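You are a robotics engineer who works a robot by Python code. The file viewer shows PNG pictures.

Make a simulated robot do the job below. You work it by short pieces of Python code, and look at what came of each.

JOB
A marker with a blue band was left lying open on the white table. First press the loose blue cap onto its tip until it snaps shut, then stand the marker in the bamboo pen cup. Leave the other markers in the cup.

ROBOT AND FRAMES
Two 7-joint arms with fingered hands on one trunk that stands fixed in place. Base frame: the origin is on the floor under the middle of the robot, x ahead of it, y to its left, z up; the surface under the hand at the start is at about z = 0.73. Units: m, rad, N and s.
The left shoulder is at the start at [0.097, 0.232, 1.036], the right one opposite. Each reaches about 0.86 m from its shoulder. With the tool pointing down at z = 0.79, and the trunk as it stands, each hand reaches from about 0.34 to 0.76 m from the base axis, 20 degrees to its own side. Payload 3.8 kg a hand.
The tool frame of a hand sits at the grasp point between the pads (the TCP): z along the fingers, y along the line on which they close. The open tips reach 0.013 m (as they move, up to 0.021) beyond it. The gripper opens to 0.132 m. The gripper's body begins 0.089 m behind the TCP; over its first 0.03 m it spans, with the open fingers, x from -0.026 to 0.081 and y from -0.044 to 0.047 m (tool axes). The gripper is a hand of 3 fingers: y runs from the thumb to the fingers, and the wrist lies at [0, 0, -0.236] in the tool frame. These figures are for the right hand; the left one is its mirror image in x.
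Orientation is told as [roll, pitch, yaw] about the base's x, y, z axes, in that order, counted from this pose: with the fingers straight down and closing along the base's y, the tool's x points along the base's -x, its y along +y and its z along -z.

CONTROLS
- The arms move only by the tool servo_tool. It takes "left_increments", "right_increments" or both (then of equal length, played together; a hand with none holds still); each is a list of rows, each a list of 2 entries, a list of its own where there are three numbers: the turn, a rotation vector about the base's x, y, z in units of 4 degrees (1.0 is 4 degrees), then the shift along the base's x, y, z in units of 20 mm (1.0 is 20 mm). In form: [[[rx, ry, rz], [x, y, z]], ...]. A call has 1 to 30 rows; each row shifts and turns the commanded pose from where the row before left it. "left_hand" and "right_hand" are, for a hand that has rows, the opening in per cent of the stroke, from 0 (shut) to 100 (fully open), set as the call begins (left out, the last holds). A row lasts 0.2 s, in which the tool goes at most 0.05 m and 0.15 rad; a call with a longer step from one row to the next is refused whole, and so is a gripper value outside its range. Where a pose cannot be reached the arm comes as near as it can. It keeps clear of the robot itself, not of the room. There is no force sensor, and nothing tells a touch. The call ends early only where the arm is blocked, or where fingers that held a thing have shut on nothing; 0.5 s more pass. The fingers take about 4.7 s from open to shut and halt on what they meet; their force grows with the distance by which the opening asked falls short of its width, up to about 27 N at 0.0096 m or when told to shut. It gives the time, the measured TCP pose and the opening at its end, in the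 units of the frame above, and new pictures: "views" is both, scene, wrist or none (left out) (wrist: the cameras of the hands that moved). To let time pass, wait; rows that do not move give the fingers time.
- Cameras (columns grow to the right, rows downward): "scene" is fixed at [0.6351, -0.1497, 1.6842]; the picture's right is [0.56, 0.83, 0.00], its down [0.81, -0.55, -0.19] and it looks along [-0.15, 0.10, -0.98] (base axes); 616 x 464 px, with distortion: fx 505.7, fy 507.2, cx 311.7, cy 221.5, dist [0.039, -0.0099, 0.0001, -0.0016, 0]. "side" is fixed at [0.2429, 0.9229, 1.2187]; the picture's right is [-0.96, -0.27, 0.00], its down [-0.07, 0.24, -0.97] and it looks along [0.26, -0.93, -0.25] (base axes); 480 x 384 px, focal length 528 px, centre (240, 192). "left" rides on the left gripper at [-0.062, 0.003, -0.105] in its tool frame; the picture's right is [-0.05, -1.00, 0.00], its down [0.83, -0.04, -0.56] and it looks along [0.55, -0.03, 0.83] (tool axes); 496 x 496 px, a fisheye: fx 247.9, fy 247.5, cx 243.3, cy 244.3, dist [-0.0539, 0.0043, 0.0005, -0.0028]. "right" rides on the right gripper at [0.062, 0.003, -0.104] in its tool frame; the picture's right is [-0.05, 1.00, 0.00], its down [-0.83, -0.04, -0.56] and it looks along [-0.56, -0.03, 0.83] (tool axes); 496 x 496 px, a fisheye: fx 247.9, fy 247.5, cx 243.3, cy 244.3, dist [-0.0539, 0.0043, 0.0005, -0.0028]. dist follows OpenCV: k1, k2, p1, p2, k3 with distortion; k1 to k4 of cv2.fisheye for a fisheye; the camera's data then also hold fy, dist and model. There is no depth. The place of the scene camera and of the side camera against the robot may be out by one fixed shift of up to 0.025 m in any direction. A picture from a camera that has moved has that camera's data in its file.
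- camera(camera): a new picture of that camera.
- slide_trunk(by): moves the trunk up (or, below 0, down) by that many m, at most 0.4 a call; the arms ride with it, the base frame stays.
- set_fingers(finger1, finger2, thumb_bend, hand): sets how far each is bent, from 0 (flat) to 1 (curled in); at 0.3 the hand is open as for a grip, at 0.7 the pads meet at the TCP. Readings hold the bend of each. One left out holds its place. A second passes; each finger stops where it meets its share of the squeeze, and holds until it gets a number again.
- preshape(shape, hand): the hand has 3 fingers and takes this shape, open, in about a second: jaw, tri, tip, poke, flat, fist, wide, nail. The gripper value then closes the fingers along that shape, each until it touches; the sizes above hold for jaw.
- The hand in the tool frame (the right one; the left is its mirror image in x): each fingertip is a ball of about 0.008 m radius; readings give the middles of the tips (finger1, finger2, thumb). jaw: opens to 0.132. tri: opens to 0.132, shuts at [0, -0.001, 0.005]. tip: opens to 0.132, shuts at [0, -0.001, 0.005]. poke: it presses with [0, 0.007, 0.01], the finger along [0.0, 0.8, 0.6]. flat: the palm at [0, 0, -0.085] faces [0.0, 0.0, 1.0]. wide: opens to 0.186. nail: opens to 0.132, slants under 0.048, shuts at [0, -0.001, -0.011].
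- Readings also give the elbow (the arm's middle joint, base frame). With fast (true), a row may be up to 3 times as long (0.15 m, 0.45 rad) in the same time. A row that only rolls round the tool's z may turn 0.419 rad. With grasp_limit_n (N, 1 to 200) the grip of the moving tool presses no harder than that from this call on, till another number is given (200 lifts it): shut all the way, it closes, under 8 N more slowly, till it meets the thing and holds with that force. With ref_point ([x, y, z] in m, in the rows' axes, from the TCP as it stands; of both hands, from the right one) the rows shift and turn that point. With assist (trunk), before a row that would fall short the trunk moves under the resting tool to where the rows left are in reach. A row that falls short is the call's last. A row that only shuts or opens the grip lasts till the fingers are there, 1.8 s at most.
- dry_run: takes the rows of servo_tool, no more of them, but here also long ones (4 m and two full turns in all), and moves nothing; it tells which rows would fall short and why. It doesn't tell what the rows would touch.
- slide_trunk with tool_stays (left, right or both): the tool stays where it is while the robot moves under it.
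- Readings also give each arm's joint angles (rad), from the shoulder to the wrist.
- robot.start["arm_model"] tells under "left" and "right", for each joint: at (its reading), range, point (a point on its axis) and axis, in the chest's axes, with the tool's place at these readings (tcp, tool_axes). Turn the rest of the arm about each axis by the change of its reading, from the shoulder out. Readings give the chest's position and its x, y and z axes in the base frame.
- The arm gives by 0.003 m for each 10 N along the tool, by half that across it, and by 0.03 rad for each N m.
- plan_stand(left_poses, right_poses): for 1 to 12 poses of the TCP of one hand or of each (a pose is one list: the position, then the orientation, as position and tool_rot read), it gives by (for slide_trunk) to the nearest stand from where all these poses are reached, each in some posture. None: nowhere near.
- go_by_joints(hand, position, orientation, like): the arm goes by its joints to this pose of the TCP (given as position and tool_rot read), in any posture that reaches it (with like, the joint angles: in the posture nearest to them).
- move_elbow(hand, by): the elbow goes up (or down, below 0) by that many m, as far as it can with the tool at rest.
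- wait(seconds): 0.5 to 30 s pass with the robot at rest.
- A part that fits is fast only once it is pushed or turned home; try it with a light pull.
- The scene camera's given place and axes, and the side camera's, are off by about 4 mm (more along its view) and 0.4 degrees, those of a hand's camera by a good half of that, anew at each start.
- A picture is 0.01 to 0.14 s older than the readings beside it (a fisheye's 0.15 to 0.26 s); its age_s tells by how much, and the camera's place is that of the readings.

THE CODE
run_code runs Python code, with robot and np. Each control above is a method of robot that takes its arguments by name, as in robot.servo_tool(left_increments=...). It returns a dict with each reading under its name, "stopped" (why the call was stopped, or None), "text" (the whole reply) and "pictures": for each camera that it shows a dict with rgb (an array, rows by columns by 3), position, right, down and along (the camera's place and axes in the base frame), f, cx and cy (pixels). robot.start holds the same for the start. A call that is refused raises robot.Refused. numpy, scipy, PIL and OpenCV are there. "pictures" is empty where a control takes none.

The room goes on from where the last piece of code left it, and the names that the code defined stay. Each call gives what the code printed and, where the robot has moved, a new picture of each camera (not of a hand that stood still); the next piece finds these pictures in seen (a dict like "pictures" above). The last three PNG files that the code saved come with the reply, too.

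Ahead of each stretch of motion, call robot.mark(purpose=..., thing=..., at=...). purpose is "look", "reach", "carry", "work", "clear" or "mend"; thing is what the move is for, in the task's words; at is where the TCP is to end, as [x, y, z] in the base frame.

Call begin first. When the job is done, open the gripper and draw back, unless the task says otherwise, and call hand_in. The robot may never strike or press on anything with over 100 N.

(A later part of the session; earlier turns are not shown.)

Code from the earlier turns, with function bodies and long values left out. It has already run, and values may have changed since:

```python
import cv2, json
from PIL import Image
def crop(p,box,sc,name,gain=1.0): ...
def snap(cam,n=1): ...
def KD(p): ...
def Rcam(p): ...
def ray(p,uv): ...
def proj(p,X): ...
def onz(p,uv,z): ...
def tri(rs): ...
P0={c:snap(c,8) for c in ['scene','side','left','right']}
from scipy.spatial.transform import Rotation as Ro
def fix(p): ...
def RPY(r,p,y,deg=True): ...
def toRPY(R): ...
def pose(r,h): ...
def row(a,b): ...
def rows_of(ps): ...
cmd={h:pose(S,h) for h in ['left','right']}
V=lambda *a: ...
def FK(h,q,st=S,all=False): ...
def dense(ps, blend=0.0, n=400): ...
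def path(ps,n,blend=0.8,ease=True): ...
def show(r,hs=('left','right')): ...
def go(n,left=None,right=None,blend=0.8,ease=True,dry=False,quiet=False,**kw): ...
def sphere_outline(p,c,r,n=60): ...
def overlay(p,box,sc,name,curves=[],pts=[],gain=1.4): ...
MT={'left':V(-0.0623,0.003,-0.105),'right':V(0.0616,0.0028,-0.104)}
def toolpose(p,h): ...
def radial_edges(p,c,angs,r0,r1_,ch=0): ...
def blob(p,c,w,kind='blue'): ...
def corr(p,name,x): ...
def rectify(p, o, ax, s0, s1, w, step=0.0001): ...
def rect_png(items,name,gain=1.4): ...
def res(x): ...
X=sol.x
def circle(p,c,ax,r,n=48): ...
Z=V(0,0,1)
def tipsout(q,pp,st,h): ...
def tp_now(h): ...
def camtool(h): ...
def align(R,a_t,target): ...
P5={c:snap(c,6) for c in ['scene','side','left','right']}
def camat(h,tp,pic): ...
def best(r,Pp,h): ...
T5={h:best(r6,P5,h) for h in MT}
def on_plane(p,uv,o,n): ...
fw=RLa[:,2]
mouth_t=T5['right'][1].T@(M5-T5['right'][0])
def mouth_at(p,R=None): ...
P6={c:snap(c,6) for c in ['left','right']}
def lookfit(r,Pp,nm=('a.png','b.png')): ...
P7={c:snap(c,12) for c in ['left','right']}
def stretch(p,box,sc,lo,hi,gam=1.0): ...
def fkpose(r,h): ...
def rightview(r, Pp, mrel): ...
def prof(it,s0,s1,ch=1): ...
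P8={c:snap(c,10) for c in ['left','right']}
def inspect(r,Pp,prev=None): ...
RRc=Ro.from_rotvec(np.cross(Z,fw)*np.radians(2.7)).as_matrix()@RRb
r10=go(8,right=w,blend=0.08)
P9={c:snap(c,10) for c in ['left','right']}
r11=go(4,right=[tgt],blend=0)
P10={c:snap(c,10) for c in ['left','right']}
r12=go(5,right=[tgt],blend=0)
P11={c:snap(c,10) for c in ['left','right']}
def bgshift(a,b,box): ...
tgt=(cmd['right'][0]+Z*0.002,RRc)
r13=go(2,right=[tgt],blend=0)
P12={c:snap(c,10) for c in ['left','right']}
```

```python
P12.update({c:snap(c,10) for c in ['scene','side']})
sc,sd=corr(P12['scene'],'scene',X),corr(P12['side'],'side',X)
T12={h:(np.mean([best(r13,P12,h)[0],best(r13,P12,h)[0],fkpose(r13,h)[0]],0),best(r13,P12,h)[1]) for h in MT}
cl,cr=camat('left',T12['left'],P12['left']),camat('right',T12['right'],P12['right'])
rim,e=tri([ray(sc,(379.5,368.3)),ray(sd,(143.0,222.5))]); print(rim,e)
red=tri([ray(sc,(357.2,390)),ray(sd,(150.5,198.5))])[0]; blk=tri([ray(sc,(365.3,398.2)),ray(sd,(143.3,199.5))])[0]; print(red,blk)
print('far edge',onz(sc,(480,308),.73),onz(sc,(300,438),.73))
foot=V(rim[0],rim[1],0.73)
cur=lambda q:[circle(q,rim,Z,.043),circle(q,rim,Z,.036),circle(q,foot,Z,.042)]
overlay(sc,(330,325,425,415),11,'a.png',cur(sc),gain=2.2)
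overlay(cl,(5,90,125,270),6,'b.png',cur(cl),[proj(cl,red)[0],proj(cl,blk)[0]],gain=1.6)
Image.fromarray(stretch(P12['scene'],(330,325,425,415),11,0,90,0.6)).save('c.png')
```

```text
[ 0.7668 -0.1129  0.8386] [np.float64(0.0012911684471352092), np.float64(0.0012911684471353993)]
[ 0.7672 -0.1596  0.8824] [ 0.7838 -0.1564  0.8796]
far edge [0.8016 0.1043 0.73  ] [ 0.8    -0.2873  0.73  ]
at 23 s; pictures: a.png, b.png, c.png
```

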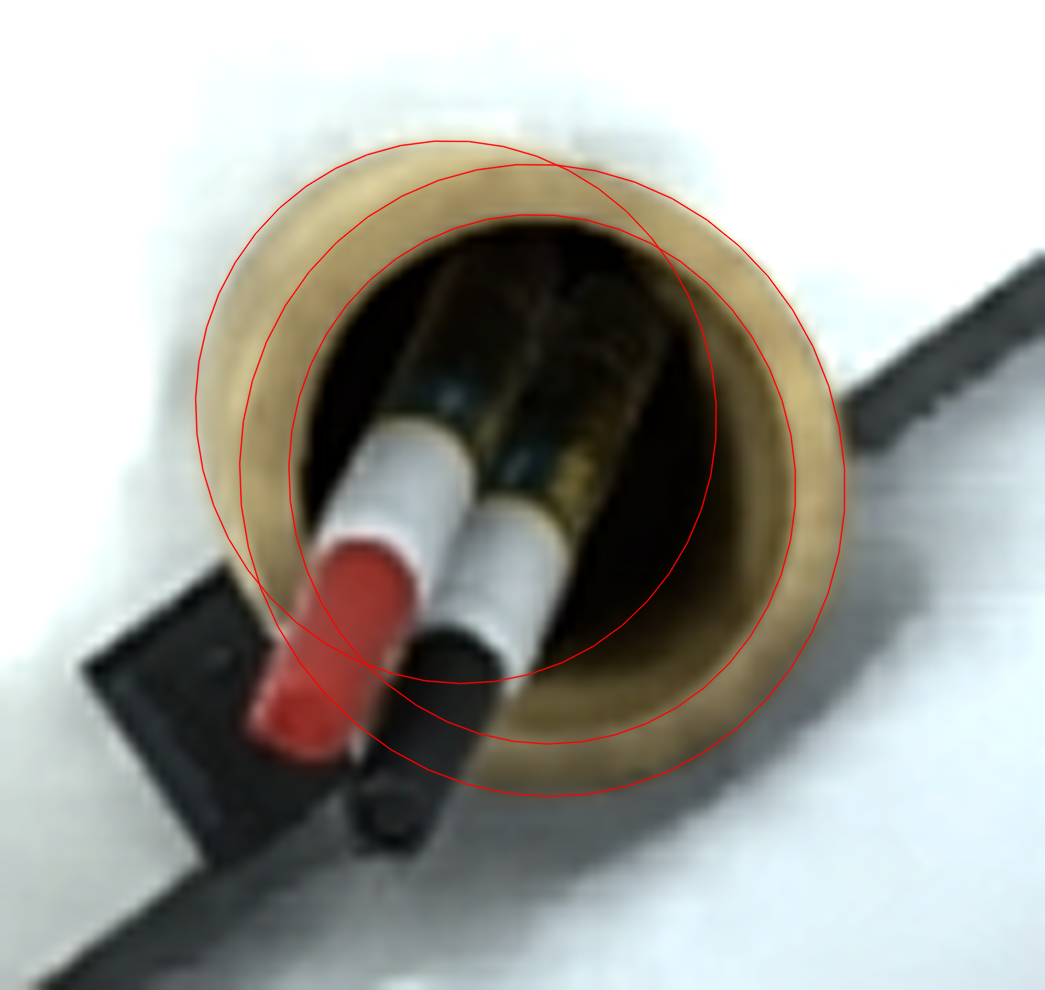

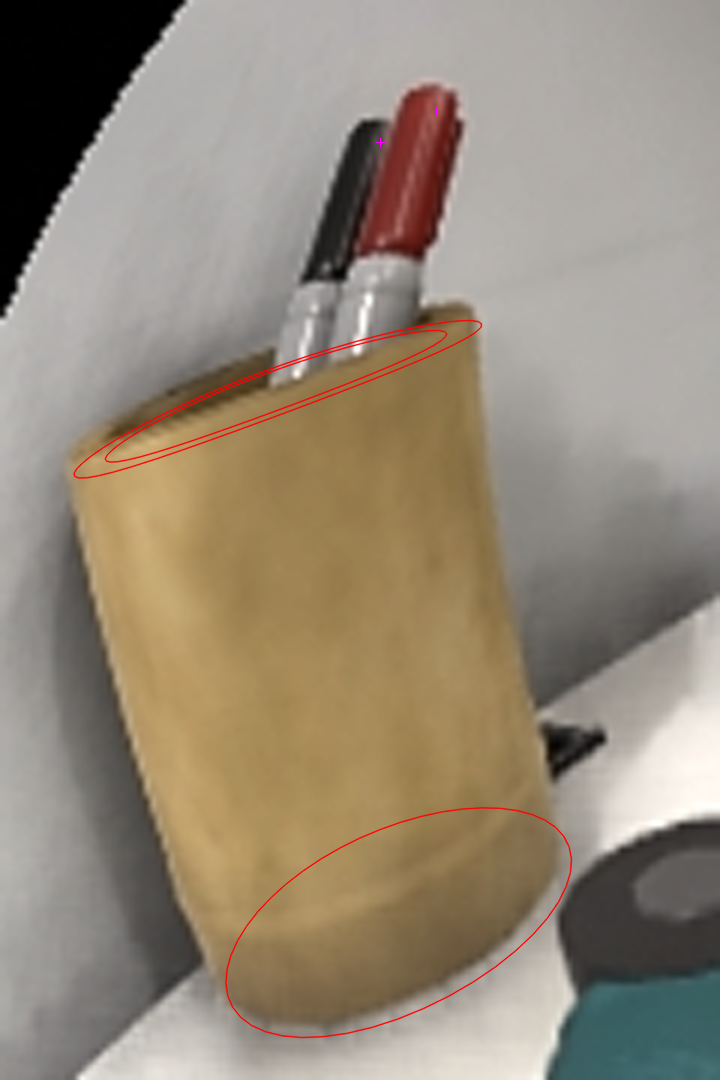

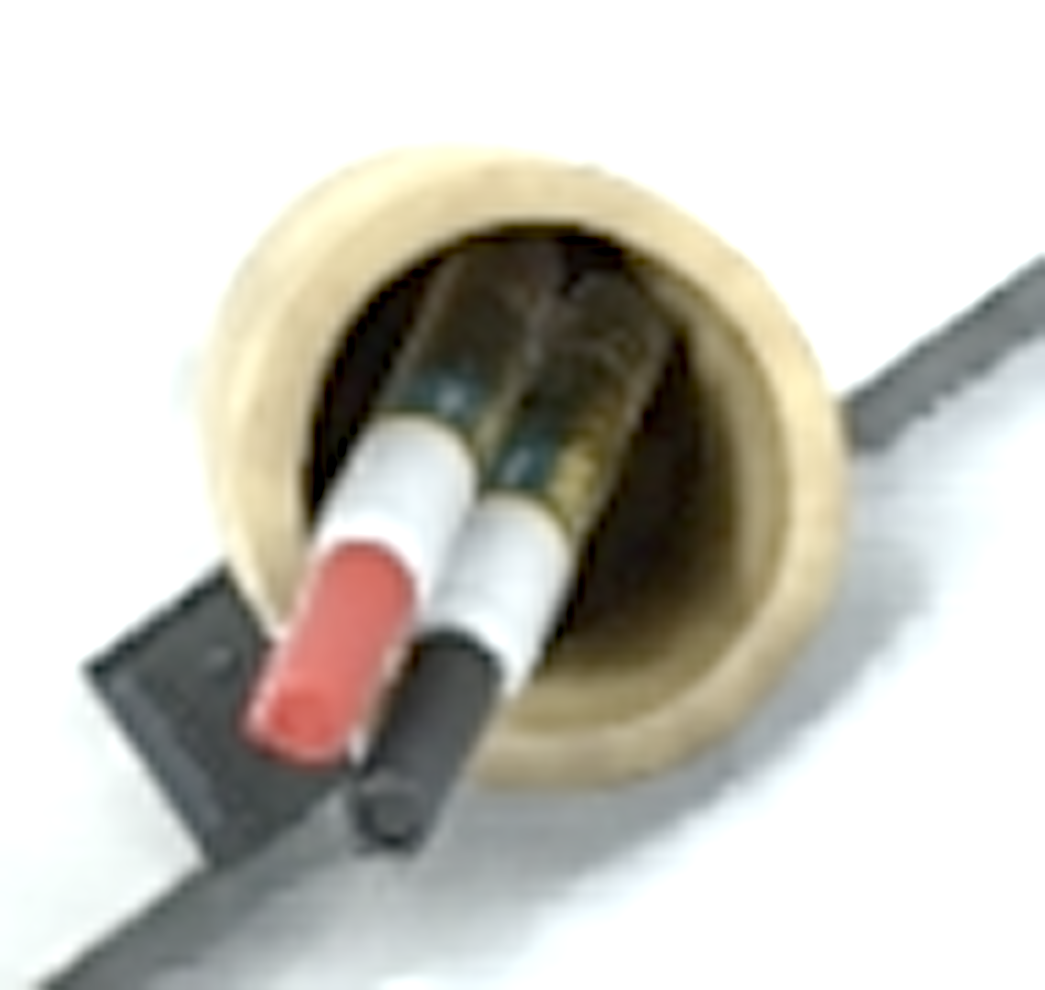

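```python
px=lambda x,y:(330+x/11-.5,325+y/11-.5)
red=tri([ray(sc,px(303,720)),ray(cl,(5+432/6-.5,90+90/6-.5)),ray(sd,(150.5,198.5))])[0]
blk=tri([ray(sc,px(392,812)),ray(cl,(5+378/6-.5,90+123/6-.5)),ray(sd,(143.3,199.5))])[0]
redm=tri([ray(sc,px(363,590)),ray(cl,(5+392/6-.5,90+258/6-.5))])[0]; blkm=tri([ray(sc,px(453,678)),ray(cl,(5+333/6-.5,90+285/6-.5))])[0]
def butt_from(top,uv):
    zs=np.linspace(0.73,0.80,141); c=[onz(sc,uv,z) for z in zs]; return c[int(np.argmin([abs(np.linalg.norm(a-top)-0.138) for a in c]))]
redb=butt_from(red,px(510,270)); blkb=butt_from(blk,px(618,318))
print('red',red,redm,redb,red+0.138*(redm-red)/np.linalg.norm(redm-red)); print('black',blk,blkm,blkb,blk+0.138*(blkm-blk)/np.linalg.norm(blkm-blk))
CUP=onz(sc,px(547,478),0.841); print('cup',CUP, 'inner r',np.linalg.norm(onz(sc,px(303,470),.841)-onz(sc,px(790,480),.841))/2,np.linalg.norm(onz(sc,px(545,222),.841)-onz(sc,px(548,735),.841))/2)
def segd(P_,a,b):
    t=np.clip((P_-a)@(b-a)/((b-a)@(b-a)),0,1); return np.linalg.norm(P_-(a+t[:,None]*(b-a)),axis=1)
def clear(b,u):
    Pm=b+np.linspace(0,0.138,47)[:,None]*u; rr=np.linalg.norm(Pm[:,:2]-CUP[:2],axis=1)
    dr=np.maximum(np.maximum(0.034-rr,rr-0.043),0); dz=np.maximum(Pm[:,2]-0.842,0)
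    return np.hypot(dr,dz).min()-0.0084,min(segd(Pm,red,redb).min(),segd(Pm,blk,blkb).min())-0.0168
out=[]
for bx in np.arange(-0.026,0.027,0.002):
  for by in np.arange(-0.026,0.027,0.002):
    if np.hypot(bx,by)>0.025: continue
    for tx in (-0.2,-0.1,-0.05,0):
      for ty in (-0.1,0,0.1,0.2):
        u=V(tx,ty,1);u/=np.linalg.norm(u); out.append((min(clear(V(CUP[0]+bx,CUP[1]+by,0.762),u)),bx,by,tx,ty))
out=np.array(out)
for tx in (-0.2,-0.1,-0.05,0):
  for ty in (-0.1,0,0.1,0.2):
    o=out[(out[:,3]==tx)&(out[:,4]==ty)]; print(o[np.argmax(o[:,0])])
overlay(sc,(330,325,425,415),11,'a.png',[proj(sc,[red,redb]),proj(sc,[blk,blkb]),circle(sc,CUP,Z,.034),circle(sc,V(CUP[0],CUP[1],.757),Z,.034)],gain=3)
overlay(cr,(140,285,250,410),8,'b.png',[proj(cr,[red,redb]),proj(cr,[blk,blkb]),circle(cr,CUP,Z,.034),circle(cr,CUP,Z,.043)],gain=1.6)
```

```text
red [ 0.7667 -0.1587  0.885 ] [ 0.7626 -0.1429  0.8551] [ 0.7501 -0.0951  0.7635] [ 0.7502 -0.0946  0.7639]
black [ 0.7834 -0.1559  0.8819] [ 0.7796 -0.1391  0.8527] [ 0.7653 -0.0855  0.7645] [ 0.7679 -0.0875  0.763 ]
cup [ 0.7669 -0.1125  0.841 ] inner r 0.034486851418418375 0.03479270381748514
[-0.0054 -0.008  -0.012  -0.2    -0.1   ]
[-0.0048 -0.01   -0.016  -0.2     0.    ]
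[-0.0038  0.02    0.014  -0.2     0.1   ]
[-0.0022  0.024   0.006  -0.2     0.2   ]
[-0.0039  0.02    0.014  -0.1    -0.1   ]
[-0.0017  0.024   0.006  -0.1     0.    ]
[-0.0001  0.024   0.006  -0.1     0.1   ]
[ 0.     0.024  0.004 -0.1    0.2  ]
[-0.0013  0.024   0.006  -0.05   -0.1   ]
[ 0.0006  0.024   0.006  -0.05    0.    ]
[ 0.0013  0.024   0.004  -0.05    0.1   ]
[ 0.0009  0.024  -0.002  -0.05    0.2   ]
[ 0.0009  0.024   0.006   0.     -0.1   ]
[0.0015 0.024  0.002  0.     0.    ]
[ 0.0013  0.024  -0.004   0.      0.1   ]
[ 0.0006  0.022  -0.004   0.      0.2   ]
at 23 s; pictures: a.png, b.png
```

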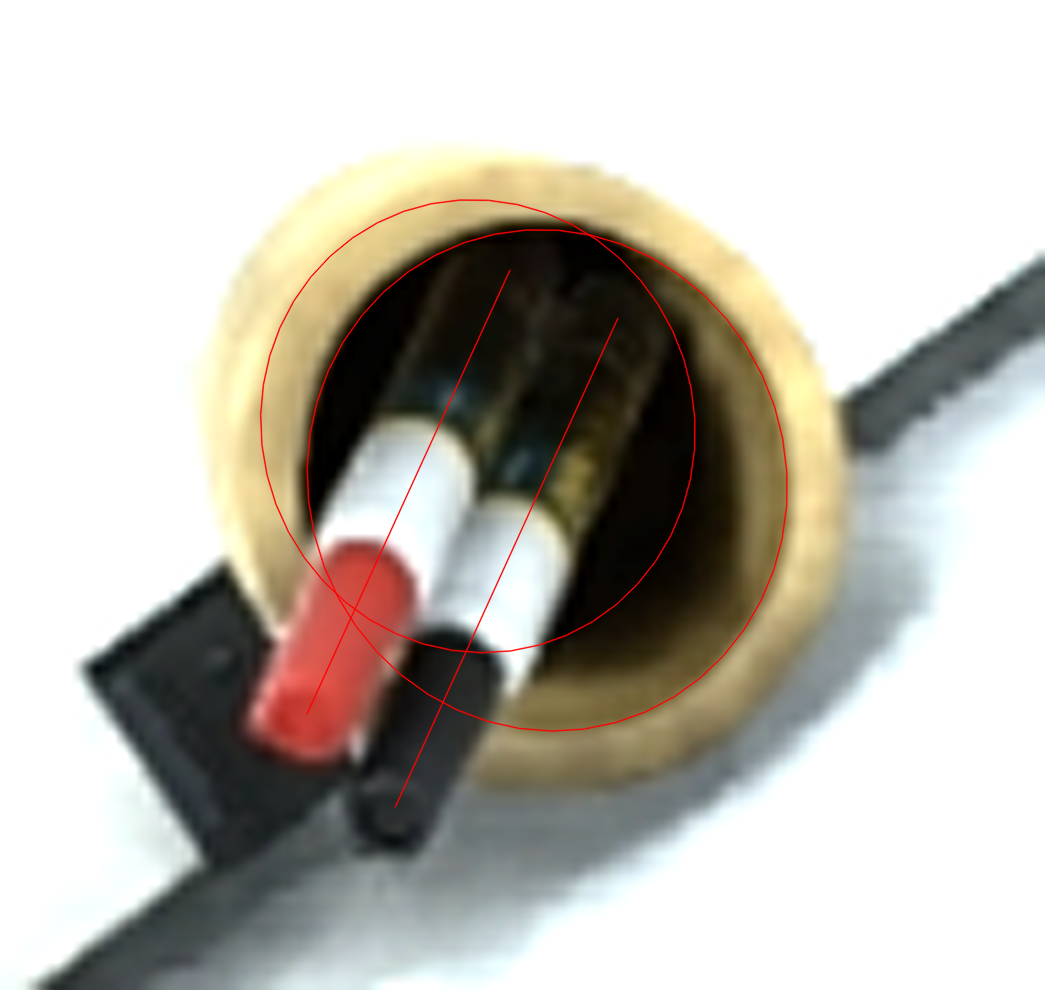

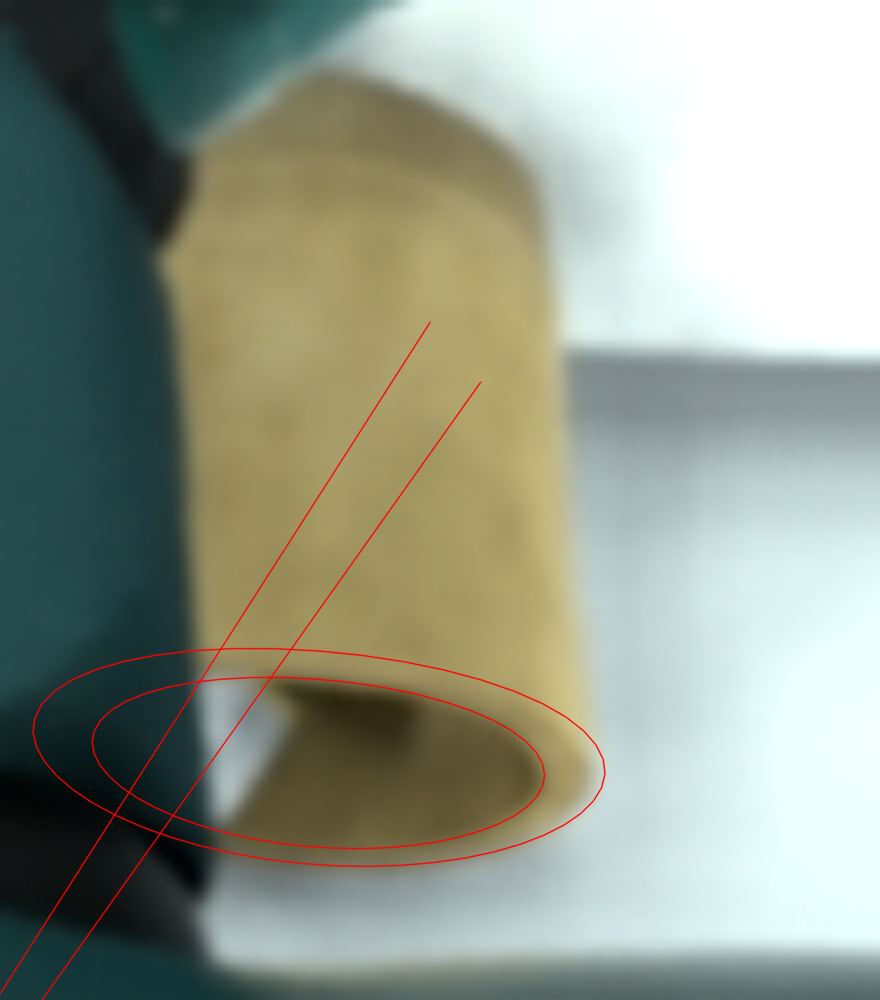

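```python
def wallview(p,x,y0=0.15,y1=-0.35,z0=0.62,z1=1.0,st=0.001):
    ys=np.arange(y0,y1,-st); zs=np.arange(z1,z0,-st)
    G=np.stack(np.broadcast_arrays(x,ys[None,:],zs[:,None]),-1)
    uv=proj(p,G.reshape(-1,3)).reshape(len(zs),len(ys),2).astype(np.float32)
    return cv2.remap(p['rgbf'].astype(np.float32),uv[...,0],uv[...,1],cv2.INTER_CUBIC)
def grid(c):
    c=np.ascontiguousarray(c)
    for i in range(0,c.shape[1],50):
        for j in range(0,c.shape[0],50): cv2.drawMarker(c,(i,j),(255,0,0),cv2.MARKER_CROSS,5,1)
    return c
ims=[grid((np.clip((wallview(p,0.83)-15)/hi,0,1)*255).astype(np.uint8)) for p,hi in ((sc,110),(sd,110),(cl,100),(cr,130))]
Image.fromarray(np.vstack([np.hstack(ims[:2]),np.hstack(ims[2:])])).save('a.png')
Image.fromarray(np.hstack([stretch(P0['side'],(225,120,285,210),8,10,150),stretch(P5['left'],(225,65,285,155),8,10,150),stretch(P0['right'],(0,225,60,315),8,10,170)])).save('b.png')
Image.fromarray(stretch(P0['scene'],(440,190,616,350),6,10,150)).save('c.png')
```

```text
at 23 s; pictures: a.png, b.png, c.png
```

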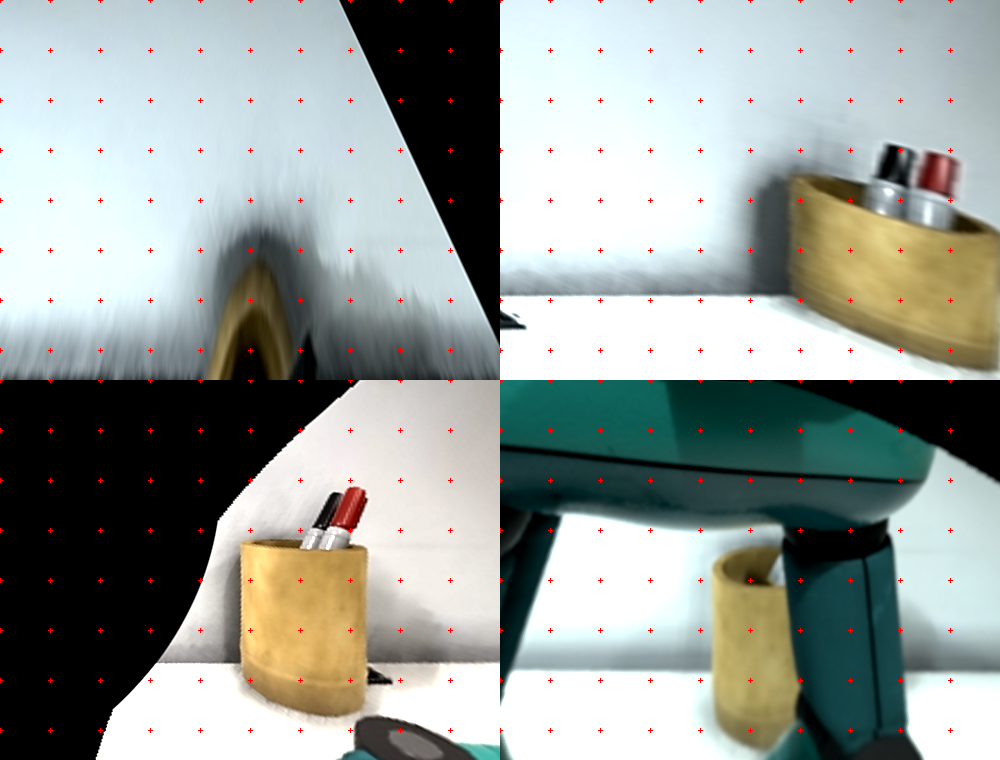

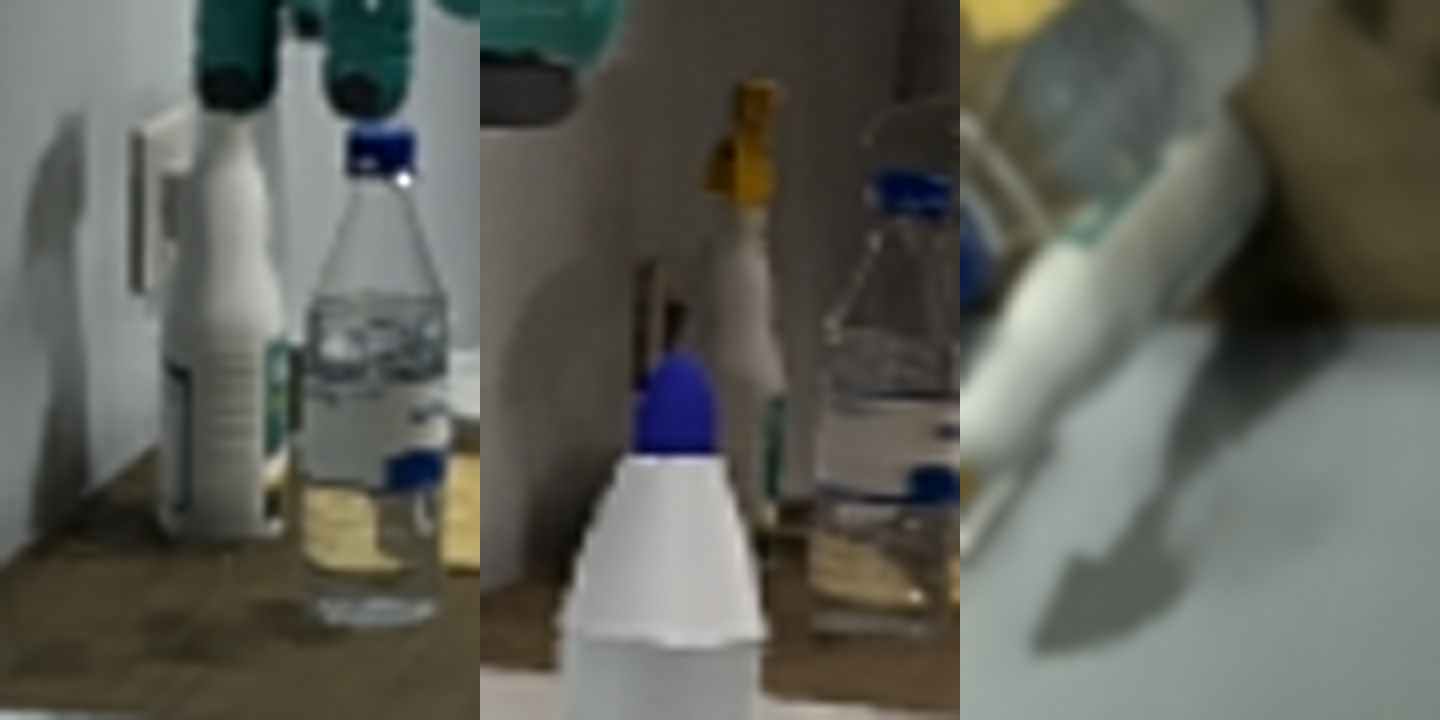

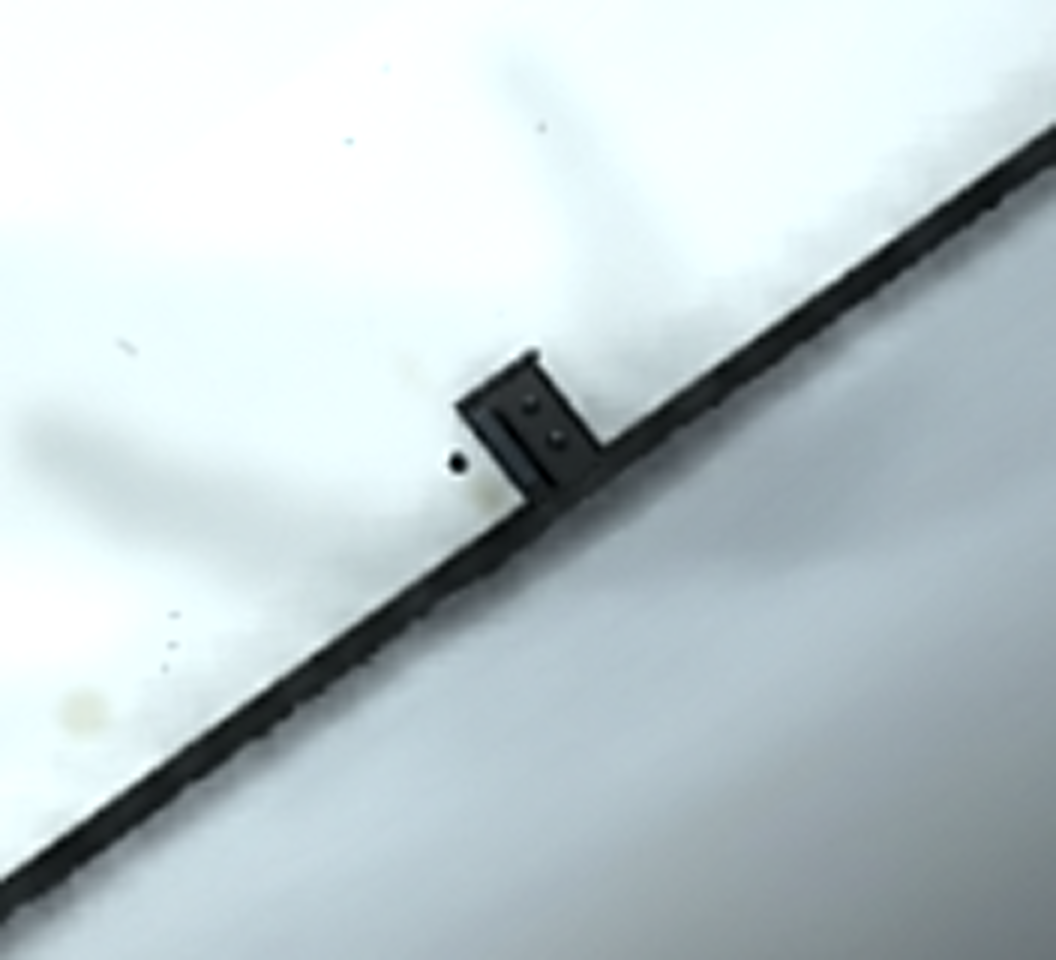

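```python
sd0=corr(P0['side'],'side',X); cl5=camat('left',T5['left'],P5['left']); cr0=corr(P0['right'],'right',X)
print('switch',tri([ray(sd0,(241.0,135.8)),ray(cl5,(244.3,97.3))]))
print('bottle shadow',tri([ray(sd0,(234.8,133.5)),ray(cr0,(8.5,306))]))
TR=T12['right']; TL=T12['left']
u_t=TR[1].T@Z; butt_t=mouth_t+V(0,0.0003,0)-0.1025*u_t
print('marker up axis in tool',u_t,'butt in tool',butt_t,'butt now',TR[0]+TR[1]@butt_t)
def mpose(bx,by,bz,tx,ty,yaw=0):
    u=V(tx,ty,1);u/=np.linalg.norm(u); R=align(RPY(0,0,yaw),u_t,u); b=V(CUP[0]+bx,CUP[1]+by,bz); return (b-R@butt_t,R)
HP=np.array([(-.045,.015,-.11),(-.045,-.015,-.11),(-.023,.058,-.04),(-.011,-.06,-.04),(-.028,.04,-.09),(-.028,-.04,-.09),(-.04,0,-.236),(-.035,0,-.17),(-.021,.015,.005)])
def report(p):
    b=p[0]+p[1]@butt_t; u=p[1]@u_t; return 'tcp %s butt %s clear cup %.1f markers %.1f mm; hand xmax %.3f'%(p[0],b,*[1e3*v for v in clear(b,u)],(p[0]+HP@p[1].T)[:,0].max())
W_=[mpose(0.019,0.005,0.855,-0.24,0.15),mpose(0.0235,0.005,0.81,-0.18,0.18),mpose(0.0245,0.004,0.785,-0.15,0.2),mpose(0.0245,0.003,0.760,-0.135,0.21)]
for p in W_: print(report(p))
print(robot.plan_stand(right_poses=[[*map(float,p[0]),*map(float,toRPY(p[1]))] for p in W_])['text'])
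print(robot.plan_stand(right_poses=[[*map(float,p[0]+V(0.012,0,0)),*map(float,toRPY(p[1]))] for p in W_])['text'])
```

```text
switch (array([ 0.8217, -1.134 ,  0.8917]), [np.float64(0.0017936544907971677), np.float64(0.0017936544907973014)])
bottle shadow (array([ 0.8099, -1.0024,  0.9208]), [np.float64(0.0026668393958107837), np.float64(0.002666839395810775)])
marker up axis in tool [-0.028   0.1292 -0.9912] butt in tool [ 0.0042 -0.0109  0.1232] butt now [ 0.5462 -0.0806  0.7341]
tcp [ 0.7582 -0.0947  0.9749] butt [ 0.7859 -0.1075  0.855 ] clear cup 11.0 markers 12.2 mm; hand xmax 0.779
tcp [ 0.7696 -0.0909  0.9308] butt [ 0.7904 -0.1075  0.81  ] clear cup 1.6 markers 1.9 mm; hand xmax 0.792
tcp [ 0.7742 -0.0895  0.906 ] butt [ 0.7914 -0.1085  0.785 ] clear cup 0.8 markers 0.8 mm; hand xmax 0.800
tcp [ 0.776  -0.0893  0.8811] butt [ 0.7914 -0.1095  0.76  ] clear cup 0.9 markers -0.5 mm; hand xmax 0.803
by: None
by: None
at 23 s; pictures: scene, side
```

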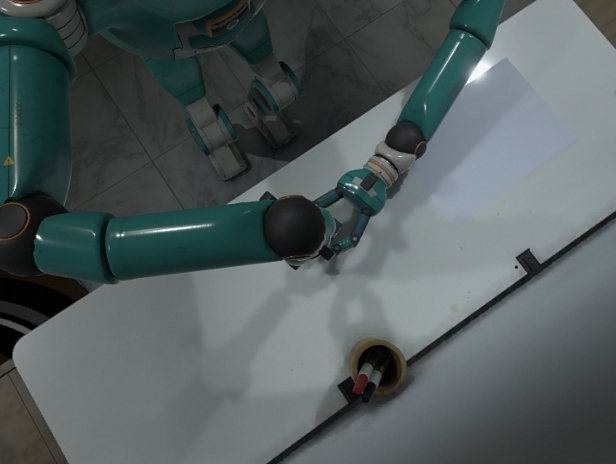

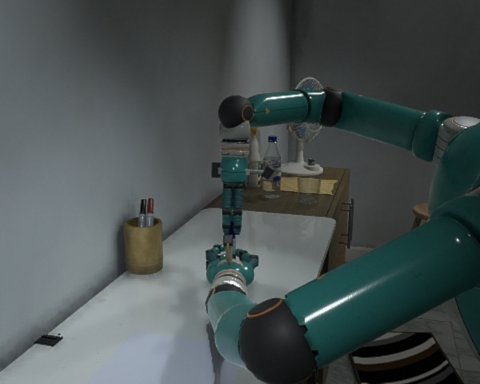

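```python
def reach_txt(ps):
    return robot.dry_run(right_increments=rows_of([cmd['right']]+ps))['text'].split('\n')[0]
def ok(ps): return reach_txt(ps).startswith('every')
def stand(ps): return robot.plan_stand(right_poses=[[*map(float,p[0]),*map(float,toRPY(p[1]))] for p in ps])['by']
for yaw in (15,0,-15,-30,-45):
  for ty in (-0.2,0,0.2):
    lo,hi=0.05,0.5
    if not ok([mpose(0.0245,0.003,0.760,-hi,ty,yaw)]): print(yaw,ty,reach_txt([mpose(0.0245,0.003,0.760,-hi,ty,yaw)])[:120]); continue
    for k in range(6):
        m=(lo+hi)/2
        if ok([mpose(0.0245,0.003,0.760,-m,ty,yaw)]): hi=m
        else: lo=m
    p=mpose(0.0245,0.003,0.760,-hi,ty,yaw); wr=p[0]-0.236*p[1][:,2]
    print(yaw,ty,'tx %.3f'%hi,report(p),'wrist dist %.3f'%np.linalg.norm(wr-V(.097,-.232,1.036)))
for tx in (0.24,0.22,0.2,0.18,0.16): print(tx,stand([mpose(0.0245,0.003,0.760,-tx,0.2,-20)]))
```

```text
15 -0.2 tx 0.219 tcp [ 0.7677 -0.1378  0.8781] butt [ 0.7914 -0.1095  0.76  ] clear cup 0.9 markers -15.4 mm; hand xmax 0.793 wrist dist 0.627
15 0 tx 0.233 tcp [ 0.7655 -0.1142  0.8809] butt [ 0.7914 -0.1095  0.76  ] clear cup 0.9 markers -8.9 mm; hand xmax 0.788 wrist dist 0.628
15 0.2 tx 0.275 tcp [ 0.7612 -0.0906  0.8785] butt [ 0.7914 -0.1095  0.76  ] clear cup 0.9 markers -5.9 mm; hand xmax 0.779 wrist dist 0.628
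0 -0.2 tx 0.191 tcp [ 0.7696 -0.1383  0.8783] butt [ 0.7914 -0.1095  0.76  ] clear cup 0.9 markers -14.0 mm; hand xmax 0.792 wrist dist 0.627
0 0 tx 0.205 tcp [ 0.7675 -0.1146  0.8813] butt [ 0.7914 -0.1095  0.76  ] clear cup 0.9 markers -7.6 mm; hand xmax 0.788 wrist dist 0.628
0 0.2 tx 0.247 tcp [ 0.7631 -0.0909  0.879 ] butt [ 0.7914 -0.1095  0.76  ] clear cup 0.9 markers -4.9 mm; hand xmax 0.784 wrist dist 0.628
-15 -0.2 tx 0.163 tcp [ 0.7715 -0.1385  0.8786] butt [ 0.7914 -0.1095  0.76  ] clear cup 0.9 markers -12.5 mm; hand xmax 0.797 wrist dist 0.628
-15 0 tx 0.184 tcp [ 0.7686 -0.1146  0.8815] butt [ 0.7914 -0.1095  0.76  ] clear cup 0.9 markers -6.6 mm; hand xmax 0.794 wrist dist 0.626
-15 0.2 tx 0.226 tcp [ 0.7642 -0.0909  0.8792] butt [ 0.7914 -0.1095  0.76  ] clear cup 0.9 markers -4.1 mm; hand xmax 0.789 wrist dist 0.627
-30 -0.2 tx 0.141 tcp [ 0.7727 -0.1382  0.8789] butt [ 0.7914 -0.1095  0.76  ] clear cup 0.9 markers -11.2 mm; hand xmax 0.810 wrist dist 0.627
-30 0 tx 0.163 tcp [ 0.7698 -0.1143  0.8817] butt [ 0.7914 -0.1095  0.76  ] clear cup 0.9 markers -5.6 mm; hand xmax 0.806 wrist dist 0.626
-30 0.2 tx 0.205 tcp [ 0.7653 -0.0905  0.8794] butt [ 0.7914 -0.1095  0.76  ] clear cup 0.9 markers -3.3 mm; hand xmax 0.800 wrist dist 0.627
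-45 -0.2 tx 0.120 tcp [ 0.774  -0.1376  0.8792] butt [ 0.7914 -0.1095  0.76  ] clear cup 0.9 markers -10.0 mm; hand xmax 0.820 wrist dist 0.628
-45 0 tx 0.141 tcp [ 0.7711 -0.1137  0.882 ] butt [ 0.7914 -0.1095  0.76  ] clear cup 0.9 markers -4.6 mm; hand xmax 0.816 wrist dist 0.628
-45 0.2 tx 0.191 tcp [ 0.7657 -0.0898  0.8794] butt [ 0.7914 -0.1095  0.76  ] clear cup 0.9 markers -2.8 mm; hand xmax 0.808 wrist dist 0.627
0.24 None
0.22 None
0.2 None
0.18 None
0.16 None
at 23 s; pictures: scene, side
```

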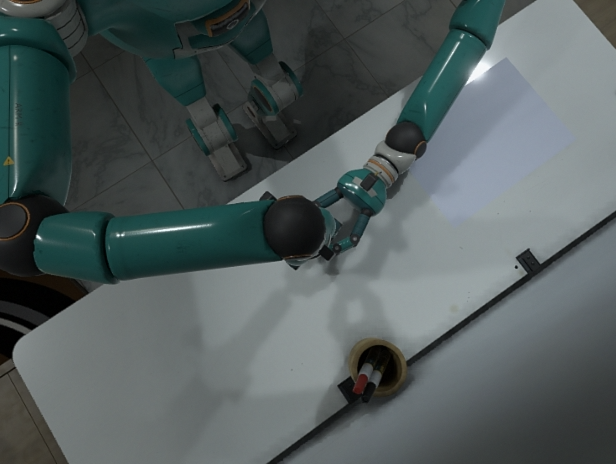

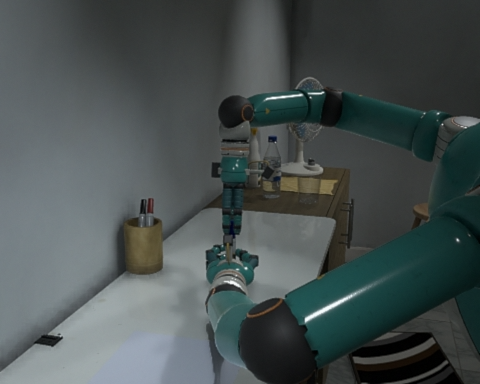

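```python
from scipy.optimize import minimize
SHO=V(.097,-.232,1.036)
wd=lambda p: np.linalg.norm(p[0]-0.236*p[1][:,2]-SHO)
for yaw in (-15,-25):
  for bz in (0.855,0.835,0.815,0.80,0.79,0.78,0.77,0.762):
    def parts(v):
        p=mpose(v[0]*.01,v[1]*.01,bz,v[2]*.1,v[3]*.1,yaw); b=p[0]+p[1]@butt_t; c=clear(b,p[1]@u_t)
        return p,np.array([c[0]*1e3-v[4],c[1]*1e3-v[4],(0.621-wd(p))*1e3,(0.0261-np.hypot(v[0],v[1])*.01)*1e3-v[4]])
    bestv=None
    for st in ((2.3,0.5,-2.6,2,-3),(1.8,1.5,-3,1,-3)):
        o=minimize(lambda v:-v[4]+0.02*(v[2]**2+v[3]**2),st,constraints={'type':'ineq','fun':lambda v:parts(v)[1]},method='SLSQP',options=dict(eps=1e-3,maxiter=80))
        if bestv is None or o.fun<bestv.fun: bestv=o
    print(yaw,bz,np.round(bestv.x,2),report(parts(bestv.x)[0]))
```

```text
-15 0.855 [-0.47  0.81 -1.68 -0.28 16.77] tcp [ 0.7413 -0.1129  0.9766] butt [ 0.7623 -0.1044  0.855 ] clear cup 19.5 markers 16.8 mm; hand xmax 0.767
-15 0.835 [-0.87  1.15 -1.32 -1.07 11.17] tcp [ 0.7417 -0.1191  0.9563] butt [ 0.7583 -0.101   0.835 ] clear cup 11.2 markers 11.2 mm; hand xmax 0.769
-15 0.815 [-1.09  1.62 -1.15 -0.96  6.06] tcp [ 0.7414 -0.1131  0.9367] butt [ 0.7561 -0.0963  0.815 ] clear cup 6.1 markers 6.1 mm; hand xmax 0.770
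-15 0.8 [-1.21  1.99 -1.07 -0.84  2.36] tcp [ 0.7413 -0.108   0.922 ] butt [ 0.7549 -0.0926  0.8   ] clear cup 2.4 markers 2.4 mm; hand xmax 0.770
-15 0.79 [ 2.25  1.09 -2.54  1.9   0.62] tcp [ 0.759  -0.0843  0.9087] butt [ 0.7894 -0.1016  0.79  ] clear cup 0.6 markers 0.6 mm; hand xmax 0.783
-15 0.78 [ 2.28  1.16 -2.57  2.1  -0.  ] tcp [ 0.7591 -0.0813  0.8983] butt [ 0.7898 -0.1009  0.78  ] clear cup -0.0 markers -0.0 mm; hand xmax 0.783
-15 0.77 [ 2.3   1.33 -2.44  1.76 -0.53] tcp [ 0.7604 -0.0834  0.8891] butt [ 0.7899 -0.0992  0.77  ] clear cup -1.0 markers -0.5 mm; hand xmax 0.785
-15 0.762 [ 2.47  1.05 -2.51  1.99 -1.22] tcp [ 0.7615 -0.0836  0.8806] butt [ 0.7916 -0.102   0.762 ] clear cup -1.2 markers -1.2 mm; hand xmax 0.786
-25 0.855 [-0.47  0.81 -1.54 -0.26 16.77] tcp [ 0.7421 -0.1125  0.9768] butt [ 0.7623 -0.1044  0.855 ] clear cup 19.5 markers 16.8 mm; hand xmax 0.776
-25 0.835 [-0.87  1.15 -1.18 -0.95 11.17] tcp [ 0.7424 -0.1175  0.9566] butt [ 0.7583 -0.101   0.835 ] clear cup 11.2 markers 11.2 mm; hand xmax 0.778
-25 0.815 [-1.09  1.62 -1.03 -0.84  6.06] tcp [ 0.7421 -0.1114  0.937 ] butt [ 0.7561 -0.0963  0.815 ] clear cup 6.1 markers 6.1 mm; hand xmax 0.779
-25 0.8 [ 2.1   1.22 -2.26  1.35  1.29] tcp [ 0.7595 -0.0891  0.9199] butt [ 0.788  -0.1003  0.8   ] clear cup 1.3 markers 1.3 mm; hand xmax 0.790
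-25 0.79 [ 2.26  1.05 -2.4   1.93  0.7 ] tcp [ 0.7597 -0.0841  0.9088] butt [ 0.7895 -0.102   0.79  ] clear cup 0.7 markers 0.7 mm; hand xmax 0.790
-25 0.78 [ 2.28  1.14 -2.41  2.07  0.11] tcp [ 0.7599 -0.0817  0.8985] butt [ 0.7898 -0.1011  0.78  ] clear cup 0.1 markers 0.1 mm; hand xmax 0.790
-25 0.77 [ 2.41  1.   -2.41  2.12 -0.51] tcp [ 0.7612 -0.0825  0.8884] butt [ 0.7911 -0.1025  0.77  ] clear cup -0.5 markers -0.5 mm; hand xmax 0.791
-25 0.762 [ 2.45  1.03 -2.35  1.96 -1.03] tcp [ 0.7623 -0.084   0.8808] butt [ 0.7915 -0.1022  0.762 ] clear cup -1.0 markers -1.0 mm; hand xmax 0.792
at 23 s; pictures: none, as the robot has not moved
```

```python
L0=cmd['left']
Lr=[(L0[0]-fw*0.035+Z*0.003,L0[1]),(L0[0]-fw*0.11+Z*0.06+V(0.02,0,0),L0[1])]
rows=[[[0,0,0],[0,0,0]]]*2+rows_of(path([L0]+Lr,9,0.4))
t=robot.dry_run(left_increments=rows)['text']; print(t)
if t.startswith('every'):
    robot.mark(purpose='clear',thing='marker barrel (left hand lets go)',at=[float(v) for v in Lr[-1][0]])
    r14=robot.servo_tool(left_increments=rows,left_hand=45); cmd['left']=Lr[-1]; show(r14)
    P13={c:snap(c,8) for c in ['left','right','side','scene']}
    def best3(r,Pp,h):
        ps=[pose(r,h),toolpose(Pp[h],h),fkpose(r,h)]
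        return np.mean([p[0] for p in ps],0),Ro.from_matrix([p[1] for p in ps]).mean().as_matrix()
    T13={h:best3(r14,P13,h) for h in MT}
    cl,cr=camat('left',T13['left'],P13['left']),camat('right',T13['right'],P13['right'])
    b=T13['right'][0]+T13['right'][1]@butt_t; u=T13['right'][1]@u_t; print(b,u)
    rect_png([rectify(cl,b,u,-0.015,0.15,0.014,0.00012),rectify(cr,b,u,-0.025,0.14,0.014,0.00012)],'a.png',1.4)
```

```text
every row is in reach
left fingertips at the last pose, as now bent (base frame): [[0.552, 0.03, 0.873], [0.552, 0.03, 0.849], [0.525, 0.024, 0.861]]
t 27.0 stopped None
left [0.5368 0.0303 0.8619] err mm [-0.6 -0.2  1.1] rot err deg [-0.04  0.06  0.1 ] w 0.0581 bend [0.52, 0.52, 0.52]
   tips [[-0.0123, 0.0365, 0.0048], [0.0121, 0.0369, 0.0053], [-0.0002, -0.0375, 0.0041]] q [1.538, 1.285, -1.358, 1.892, -2.494, -0.469, -0.935]
right [ 0.5496 -0.0847  0.8594] err mm [-0.5  0.2  0.7] rot err deg [ 0.08 -0.37 -0.04] w 0.0033 bend [0.7, 0.7, 0.69]
   tips [[0.0122, 0.0072, 0.0045], [-0.0118, 0.0081, 0.0048], [0.0002, -0.0085, 0.0028]] q [2.164, 1.009, -1.382, 1.62, -1.316, 1.456, 2.396]
[ 0.5469 -0.0807  0.7362] [-0.001  -0.0003  1.    ]
at 27 s; pictures: scene, left, side, a.png
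```

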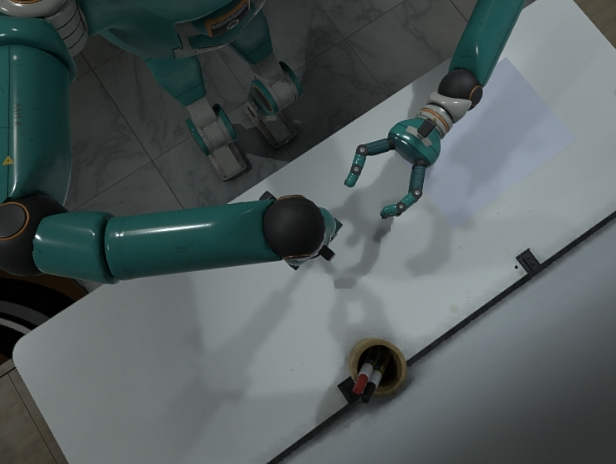

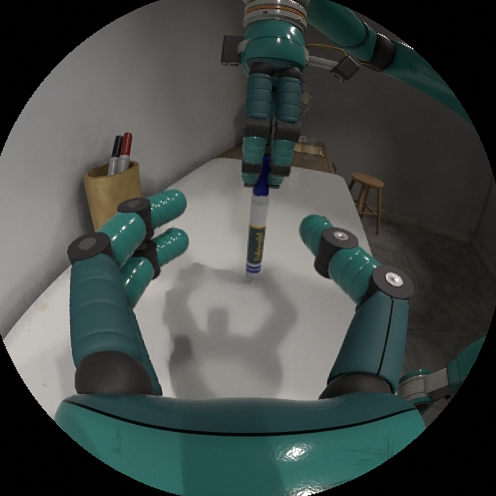

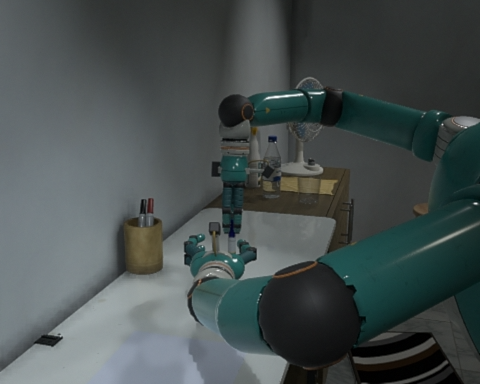

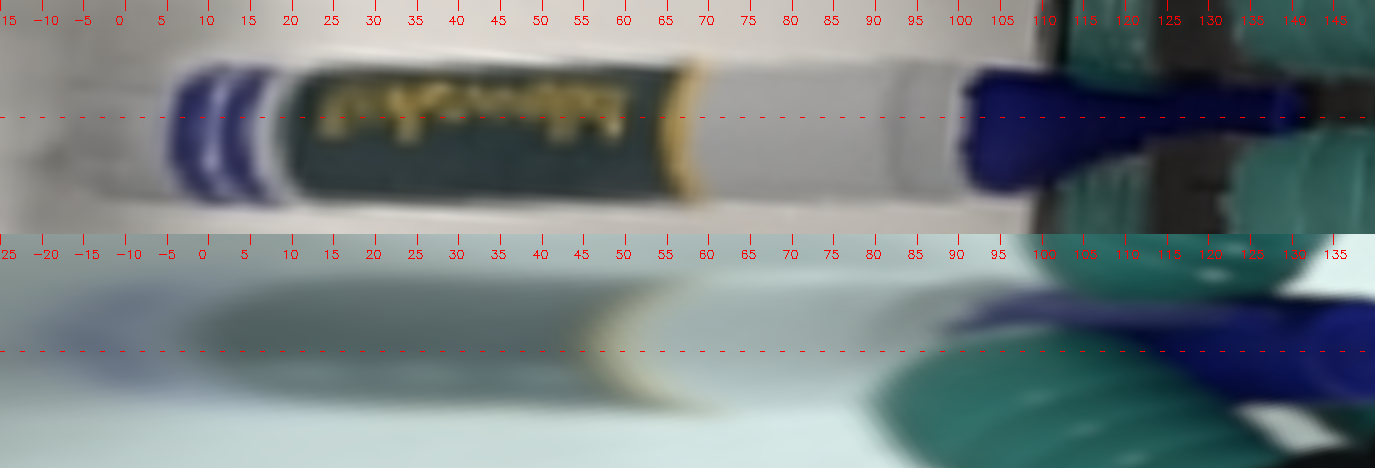

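```python
top_t=butt_t+0.138*u_t
butt_t=butt_t+V(-0.0004,-0.0012,0); u_t=(top_t-butt_t)/np.linalg.norm(top_t-butt_t)
YW=-20
Wc=[mpose(0.556-CUP[0],-0.082-CUP[1],0.785,-0.02,0.01,12),mpose(0.685-CUP[0],-0.093-CUP[1],0.87,-0.17,0.08,-8),mpose(0.008,0.010,0.869,-0.26,0.12,YW),mpose(0.016,0.0105,0.838,-0.26,0.15,YW)]
n=18
pp=path([cmd['right']]+Wc,n,0.3)
worst=1
for p in pp:
    print(report(p),'wd %.3f'%wd(p)); b=p[0]+p[1]@butt_t; worst=min(worst,*clear(b,p[1]@u_t))
t=robot.dry_run(right_increments=rows_of(pp+[mpose(0.0225,0.011,0.795,-0.25,0.18,YW),mpose(0.023,0.011,0.763,-0.24,0.2,YW)]))['text']; print(t)
if t.startswith('every') and worst>0.004:
    robot.mark(purpose='carry',thing='capped marker to the bamboo pen cup',at=[float(v) for v in mpose(0.023,0.011,0.763,-0.24,0.2,YW)[0]])
    r15=go(n,right=Wc,blend=0.3)
    P14={c:snap(c,10) for c in ['left','right','side','scene']}
    T14={h:best3(r15,P14,h) for h in MT}
    cl,cr=camat('left',T14['left'],P14['left']),camat('right',T14['right'],P14['right']); sc=corr(P14['scene'],'scene',X); sd=corr(P14['side'],'side',X)
    b=T14['right'][0]+T14['right'][1]@butt_t; u=T14['right'][1]@u_t; print(b-CUP,u)
    def model(q): return [proj(q,np.linspace(red,redb,10)),proj(q,np.linspace(blk,blkb,10)),circle(q,CUP,Z,.0345),circle(q,CUP,Z,.043),circle(q,b,u,.008),circle(q,b+u*0.016,u,.0084)]
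    uv=proj(cr,CUP)[0].astype(int); overlay(cr,(uv[0]-75,uv[1]-65,uv[0]+60,uv[1]+60),8,'a.png',model(cr),gain=1.7)
    uv=proj(cl,CUP)[0].astype(int); overlay(cl,(uv[0]-45,uv[1]-65,uv[0]+45,uv[1]+25),11,'b.png',model(cl),gain=1.7)
```

```text
tcp [ 0.5501 -0.0849  0.8587] butt [ 0.5481 -0.0811  0.7349] clear cup 169.7 markers 185.7 mm; hand xmax 0.599 wd 0.474
tcp [ 0.5503 -0.0849  0.8608] butt [ 0.5484 -0.0812  0.7371] clear cup 169.3 markers 185.4 mm; hand xmax 0.599 wd 0.474
tcp [ 0.551  -0.085   0.8674] butt [ 0.5495 -0.0813  0.7436] clear cup 168.3 markers 184.4 mm; hand xmax 0.599 wd 0.475
tcp [ 0.5521 -0.0851  0.8783] butt [ 0.5512 -0.0815  0.7545] clear cup 166.6 markers 182.7 mm; hand xmax 0.599 wd 0.476
tcp [ 0.5537 -0.0853  0.8936] butt [ 0.5536 -0.0817  0.7698] clear cup 164.2 markers 180.3 mm; hand xmax 0.600 wd 0.478
tcp [ 0.5602 -0.0856  0.9107] butt [ 0.5617 -0.0823  0.7869] clear cup 156.0 markers 173.5 mm; hand xmax 0.605 wd 0.484
tcp [ 0.5776 -0.086   0.9258] butt [ 0.5826 -0.0837  0.8021] clear cup 135.1 markers 155.2 mm; hand xmax 0.618 wd 0.497
tcp [ 0.5965 -0.0865  0.9402] butt [ 0.605  -0.0854  0.8167] clear cup 112.8 markers 136.0 mm; hand xmax 0.632 wd 0.512
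tcp [ 0.6153 -0.087   0.9546] butt [ 0.6273 -0.0872  0.8313] clear cup 90.5 markers 117.5 mm; hand xmax 0.647 wd 0.526
tcp [ 0.6341 -0.0875  0.9689] butt [ 0.6495 -0.0893  0.8461] clear cup 68.4 markers 99.9 mm; hand xmax 0.661 wd 0.541
tcp [ 0.653  -0.088   0.9833] butt [ 0.6716 -0.0915  0.8609] clear cup 49.4 markers 83.7 mm; hand xmax 0.677 wd 0.557
tcp [ 0.6738 -0.0889  0.9912] butt [ 0.6958 -0.094   0.8694] clear cup 32.6 markers 65.4 mm; hand xmax 0.697 wd 0.571
tcp [ 0.6973 -0.0903  0.9905] butt [ 0.7227 -0.0967  0.8694] clear cup 19.3 markers 44.5 mm; hand xmax 0.721 wd 0.585
tcp [ 0.7209 -0.0918  0.9893] butt [ 0.7497 -0.0996  0.8692] clear cup 21.5 markers 29.8 mm; hand xmax 0.745 wd 0.600
tcp [ 0.7386 -0.0925  0.9859] butt [ 0.7697 -0.1018  0.8665] clear cup 25.1 markers 22.5 mm; hand xmax 0.763 wd 0.610
tcp [ 0.7462 -0.0915  0.9759] butt [ 0.778  -0.1023  0.8567] clear cup 15.6 markers 16.2 mm; hand xmax 0.771 wd 0.614
tcp [ 0.749  -0.0902  0.9654] butt [ 0.7808 -0.1021  0.8463] clear cup 8.9 markers 11.5 mm; hand xmax 0.774 wd 0.615
tcp [ 0.7506 -0.0894  0.9591] butt [ 0.7824 -0.102   0.8401] clear cup 6.9 markers 8.9 mm; hand xmax 0.776 wd 0.615
tcp [ 0.7512 -0.0891  0.957 ] butt [ 0.7829 -0.102   0.838 ] clear cup 6.5 markers 8.2 mm; hand xmax 0.776 wd 0.616
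every row is in reach
right fingertips at the last pose, as now bent (base frame): [[0.752, -0.074, 0.875], [0.774, -0.08, 0.882], [0.757, -0.092, 0.88]]
t 31.0 stopped None
left [0.5369 0.03   0.8617] err mm [-0.5 -0.5  0.9] rot err deg [-0.03  0.04  0.1 ] w 0.0581 bend [0.52, 0.52, 0.52]
   tips [[-0.0123, 0.0365, 0.0048], [0.0121, 0.0369, 0.0053], [-0.0002, -0.0375, 0.0041]] q [1.552, 1.286, -1.377, 1.892, -2.475, -0.475, -0.953]
right [ 0.7505 -0.0891  0.9584] err mm [-0.7  0.   1.4] rot err deg [ 0.18 -0.6  -0.09] w 0.0033 bend [0.7, 0.7, 0.69]
   tips [[0.0122, 0.0072, 0.0045], [-0.0118, 0.0081, 0.0048], [0.0002, -0.0085, 0.0028]] q [2.372, 0.543, -1.477, 0.555, -1.511, 1.48, 2.41]
[ 0.0165  0.0109 -0.0016] [-0.2577  0.1409  0.9559]
at 31 s; pictures: scene, right, left, side, a.png, b.png
```

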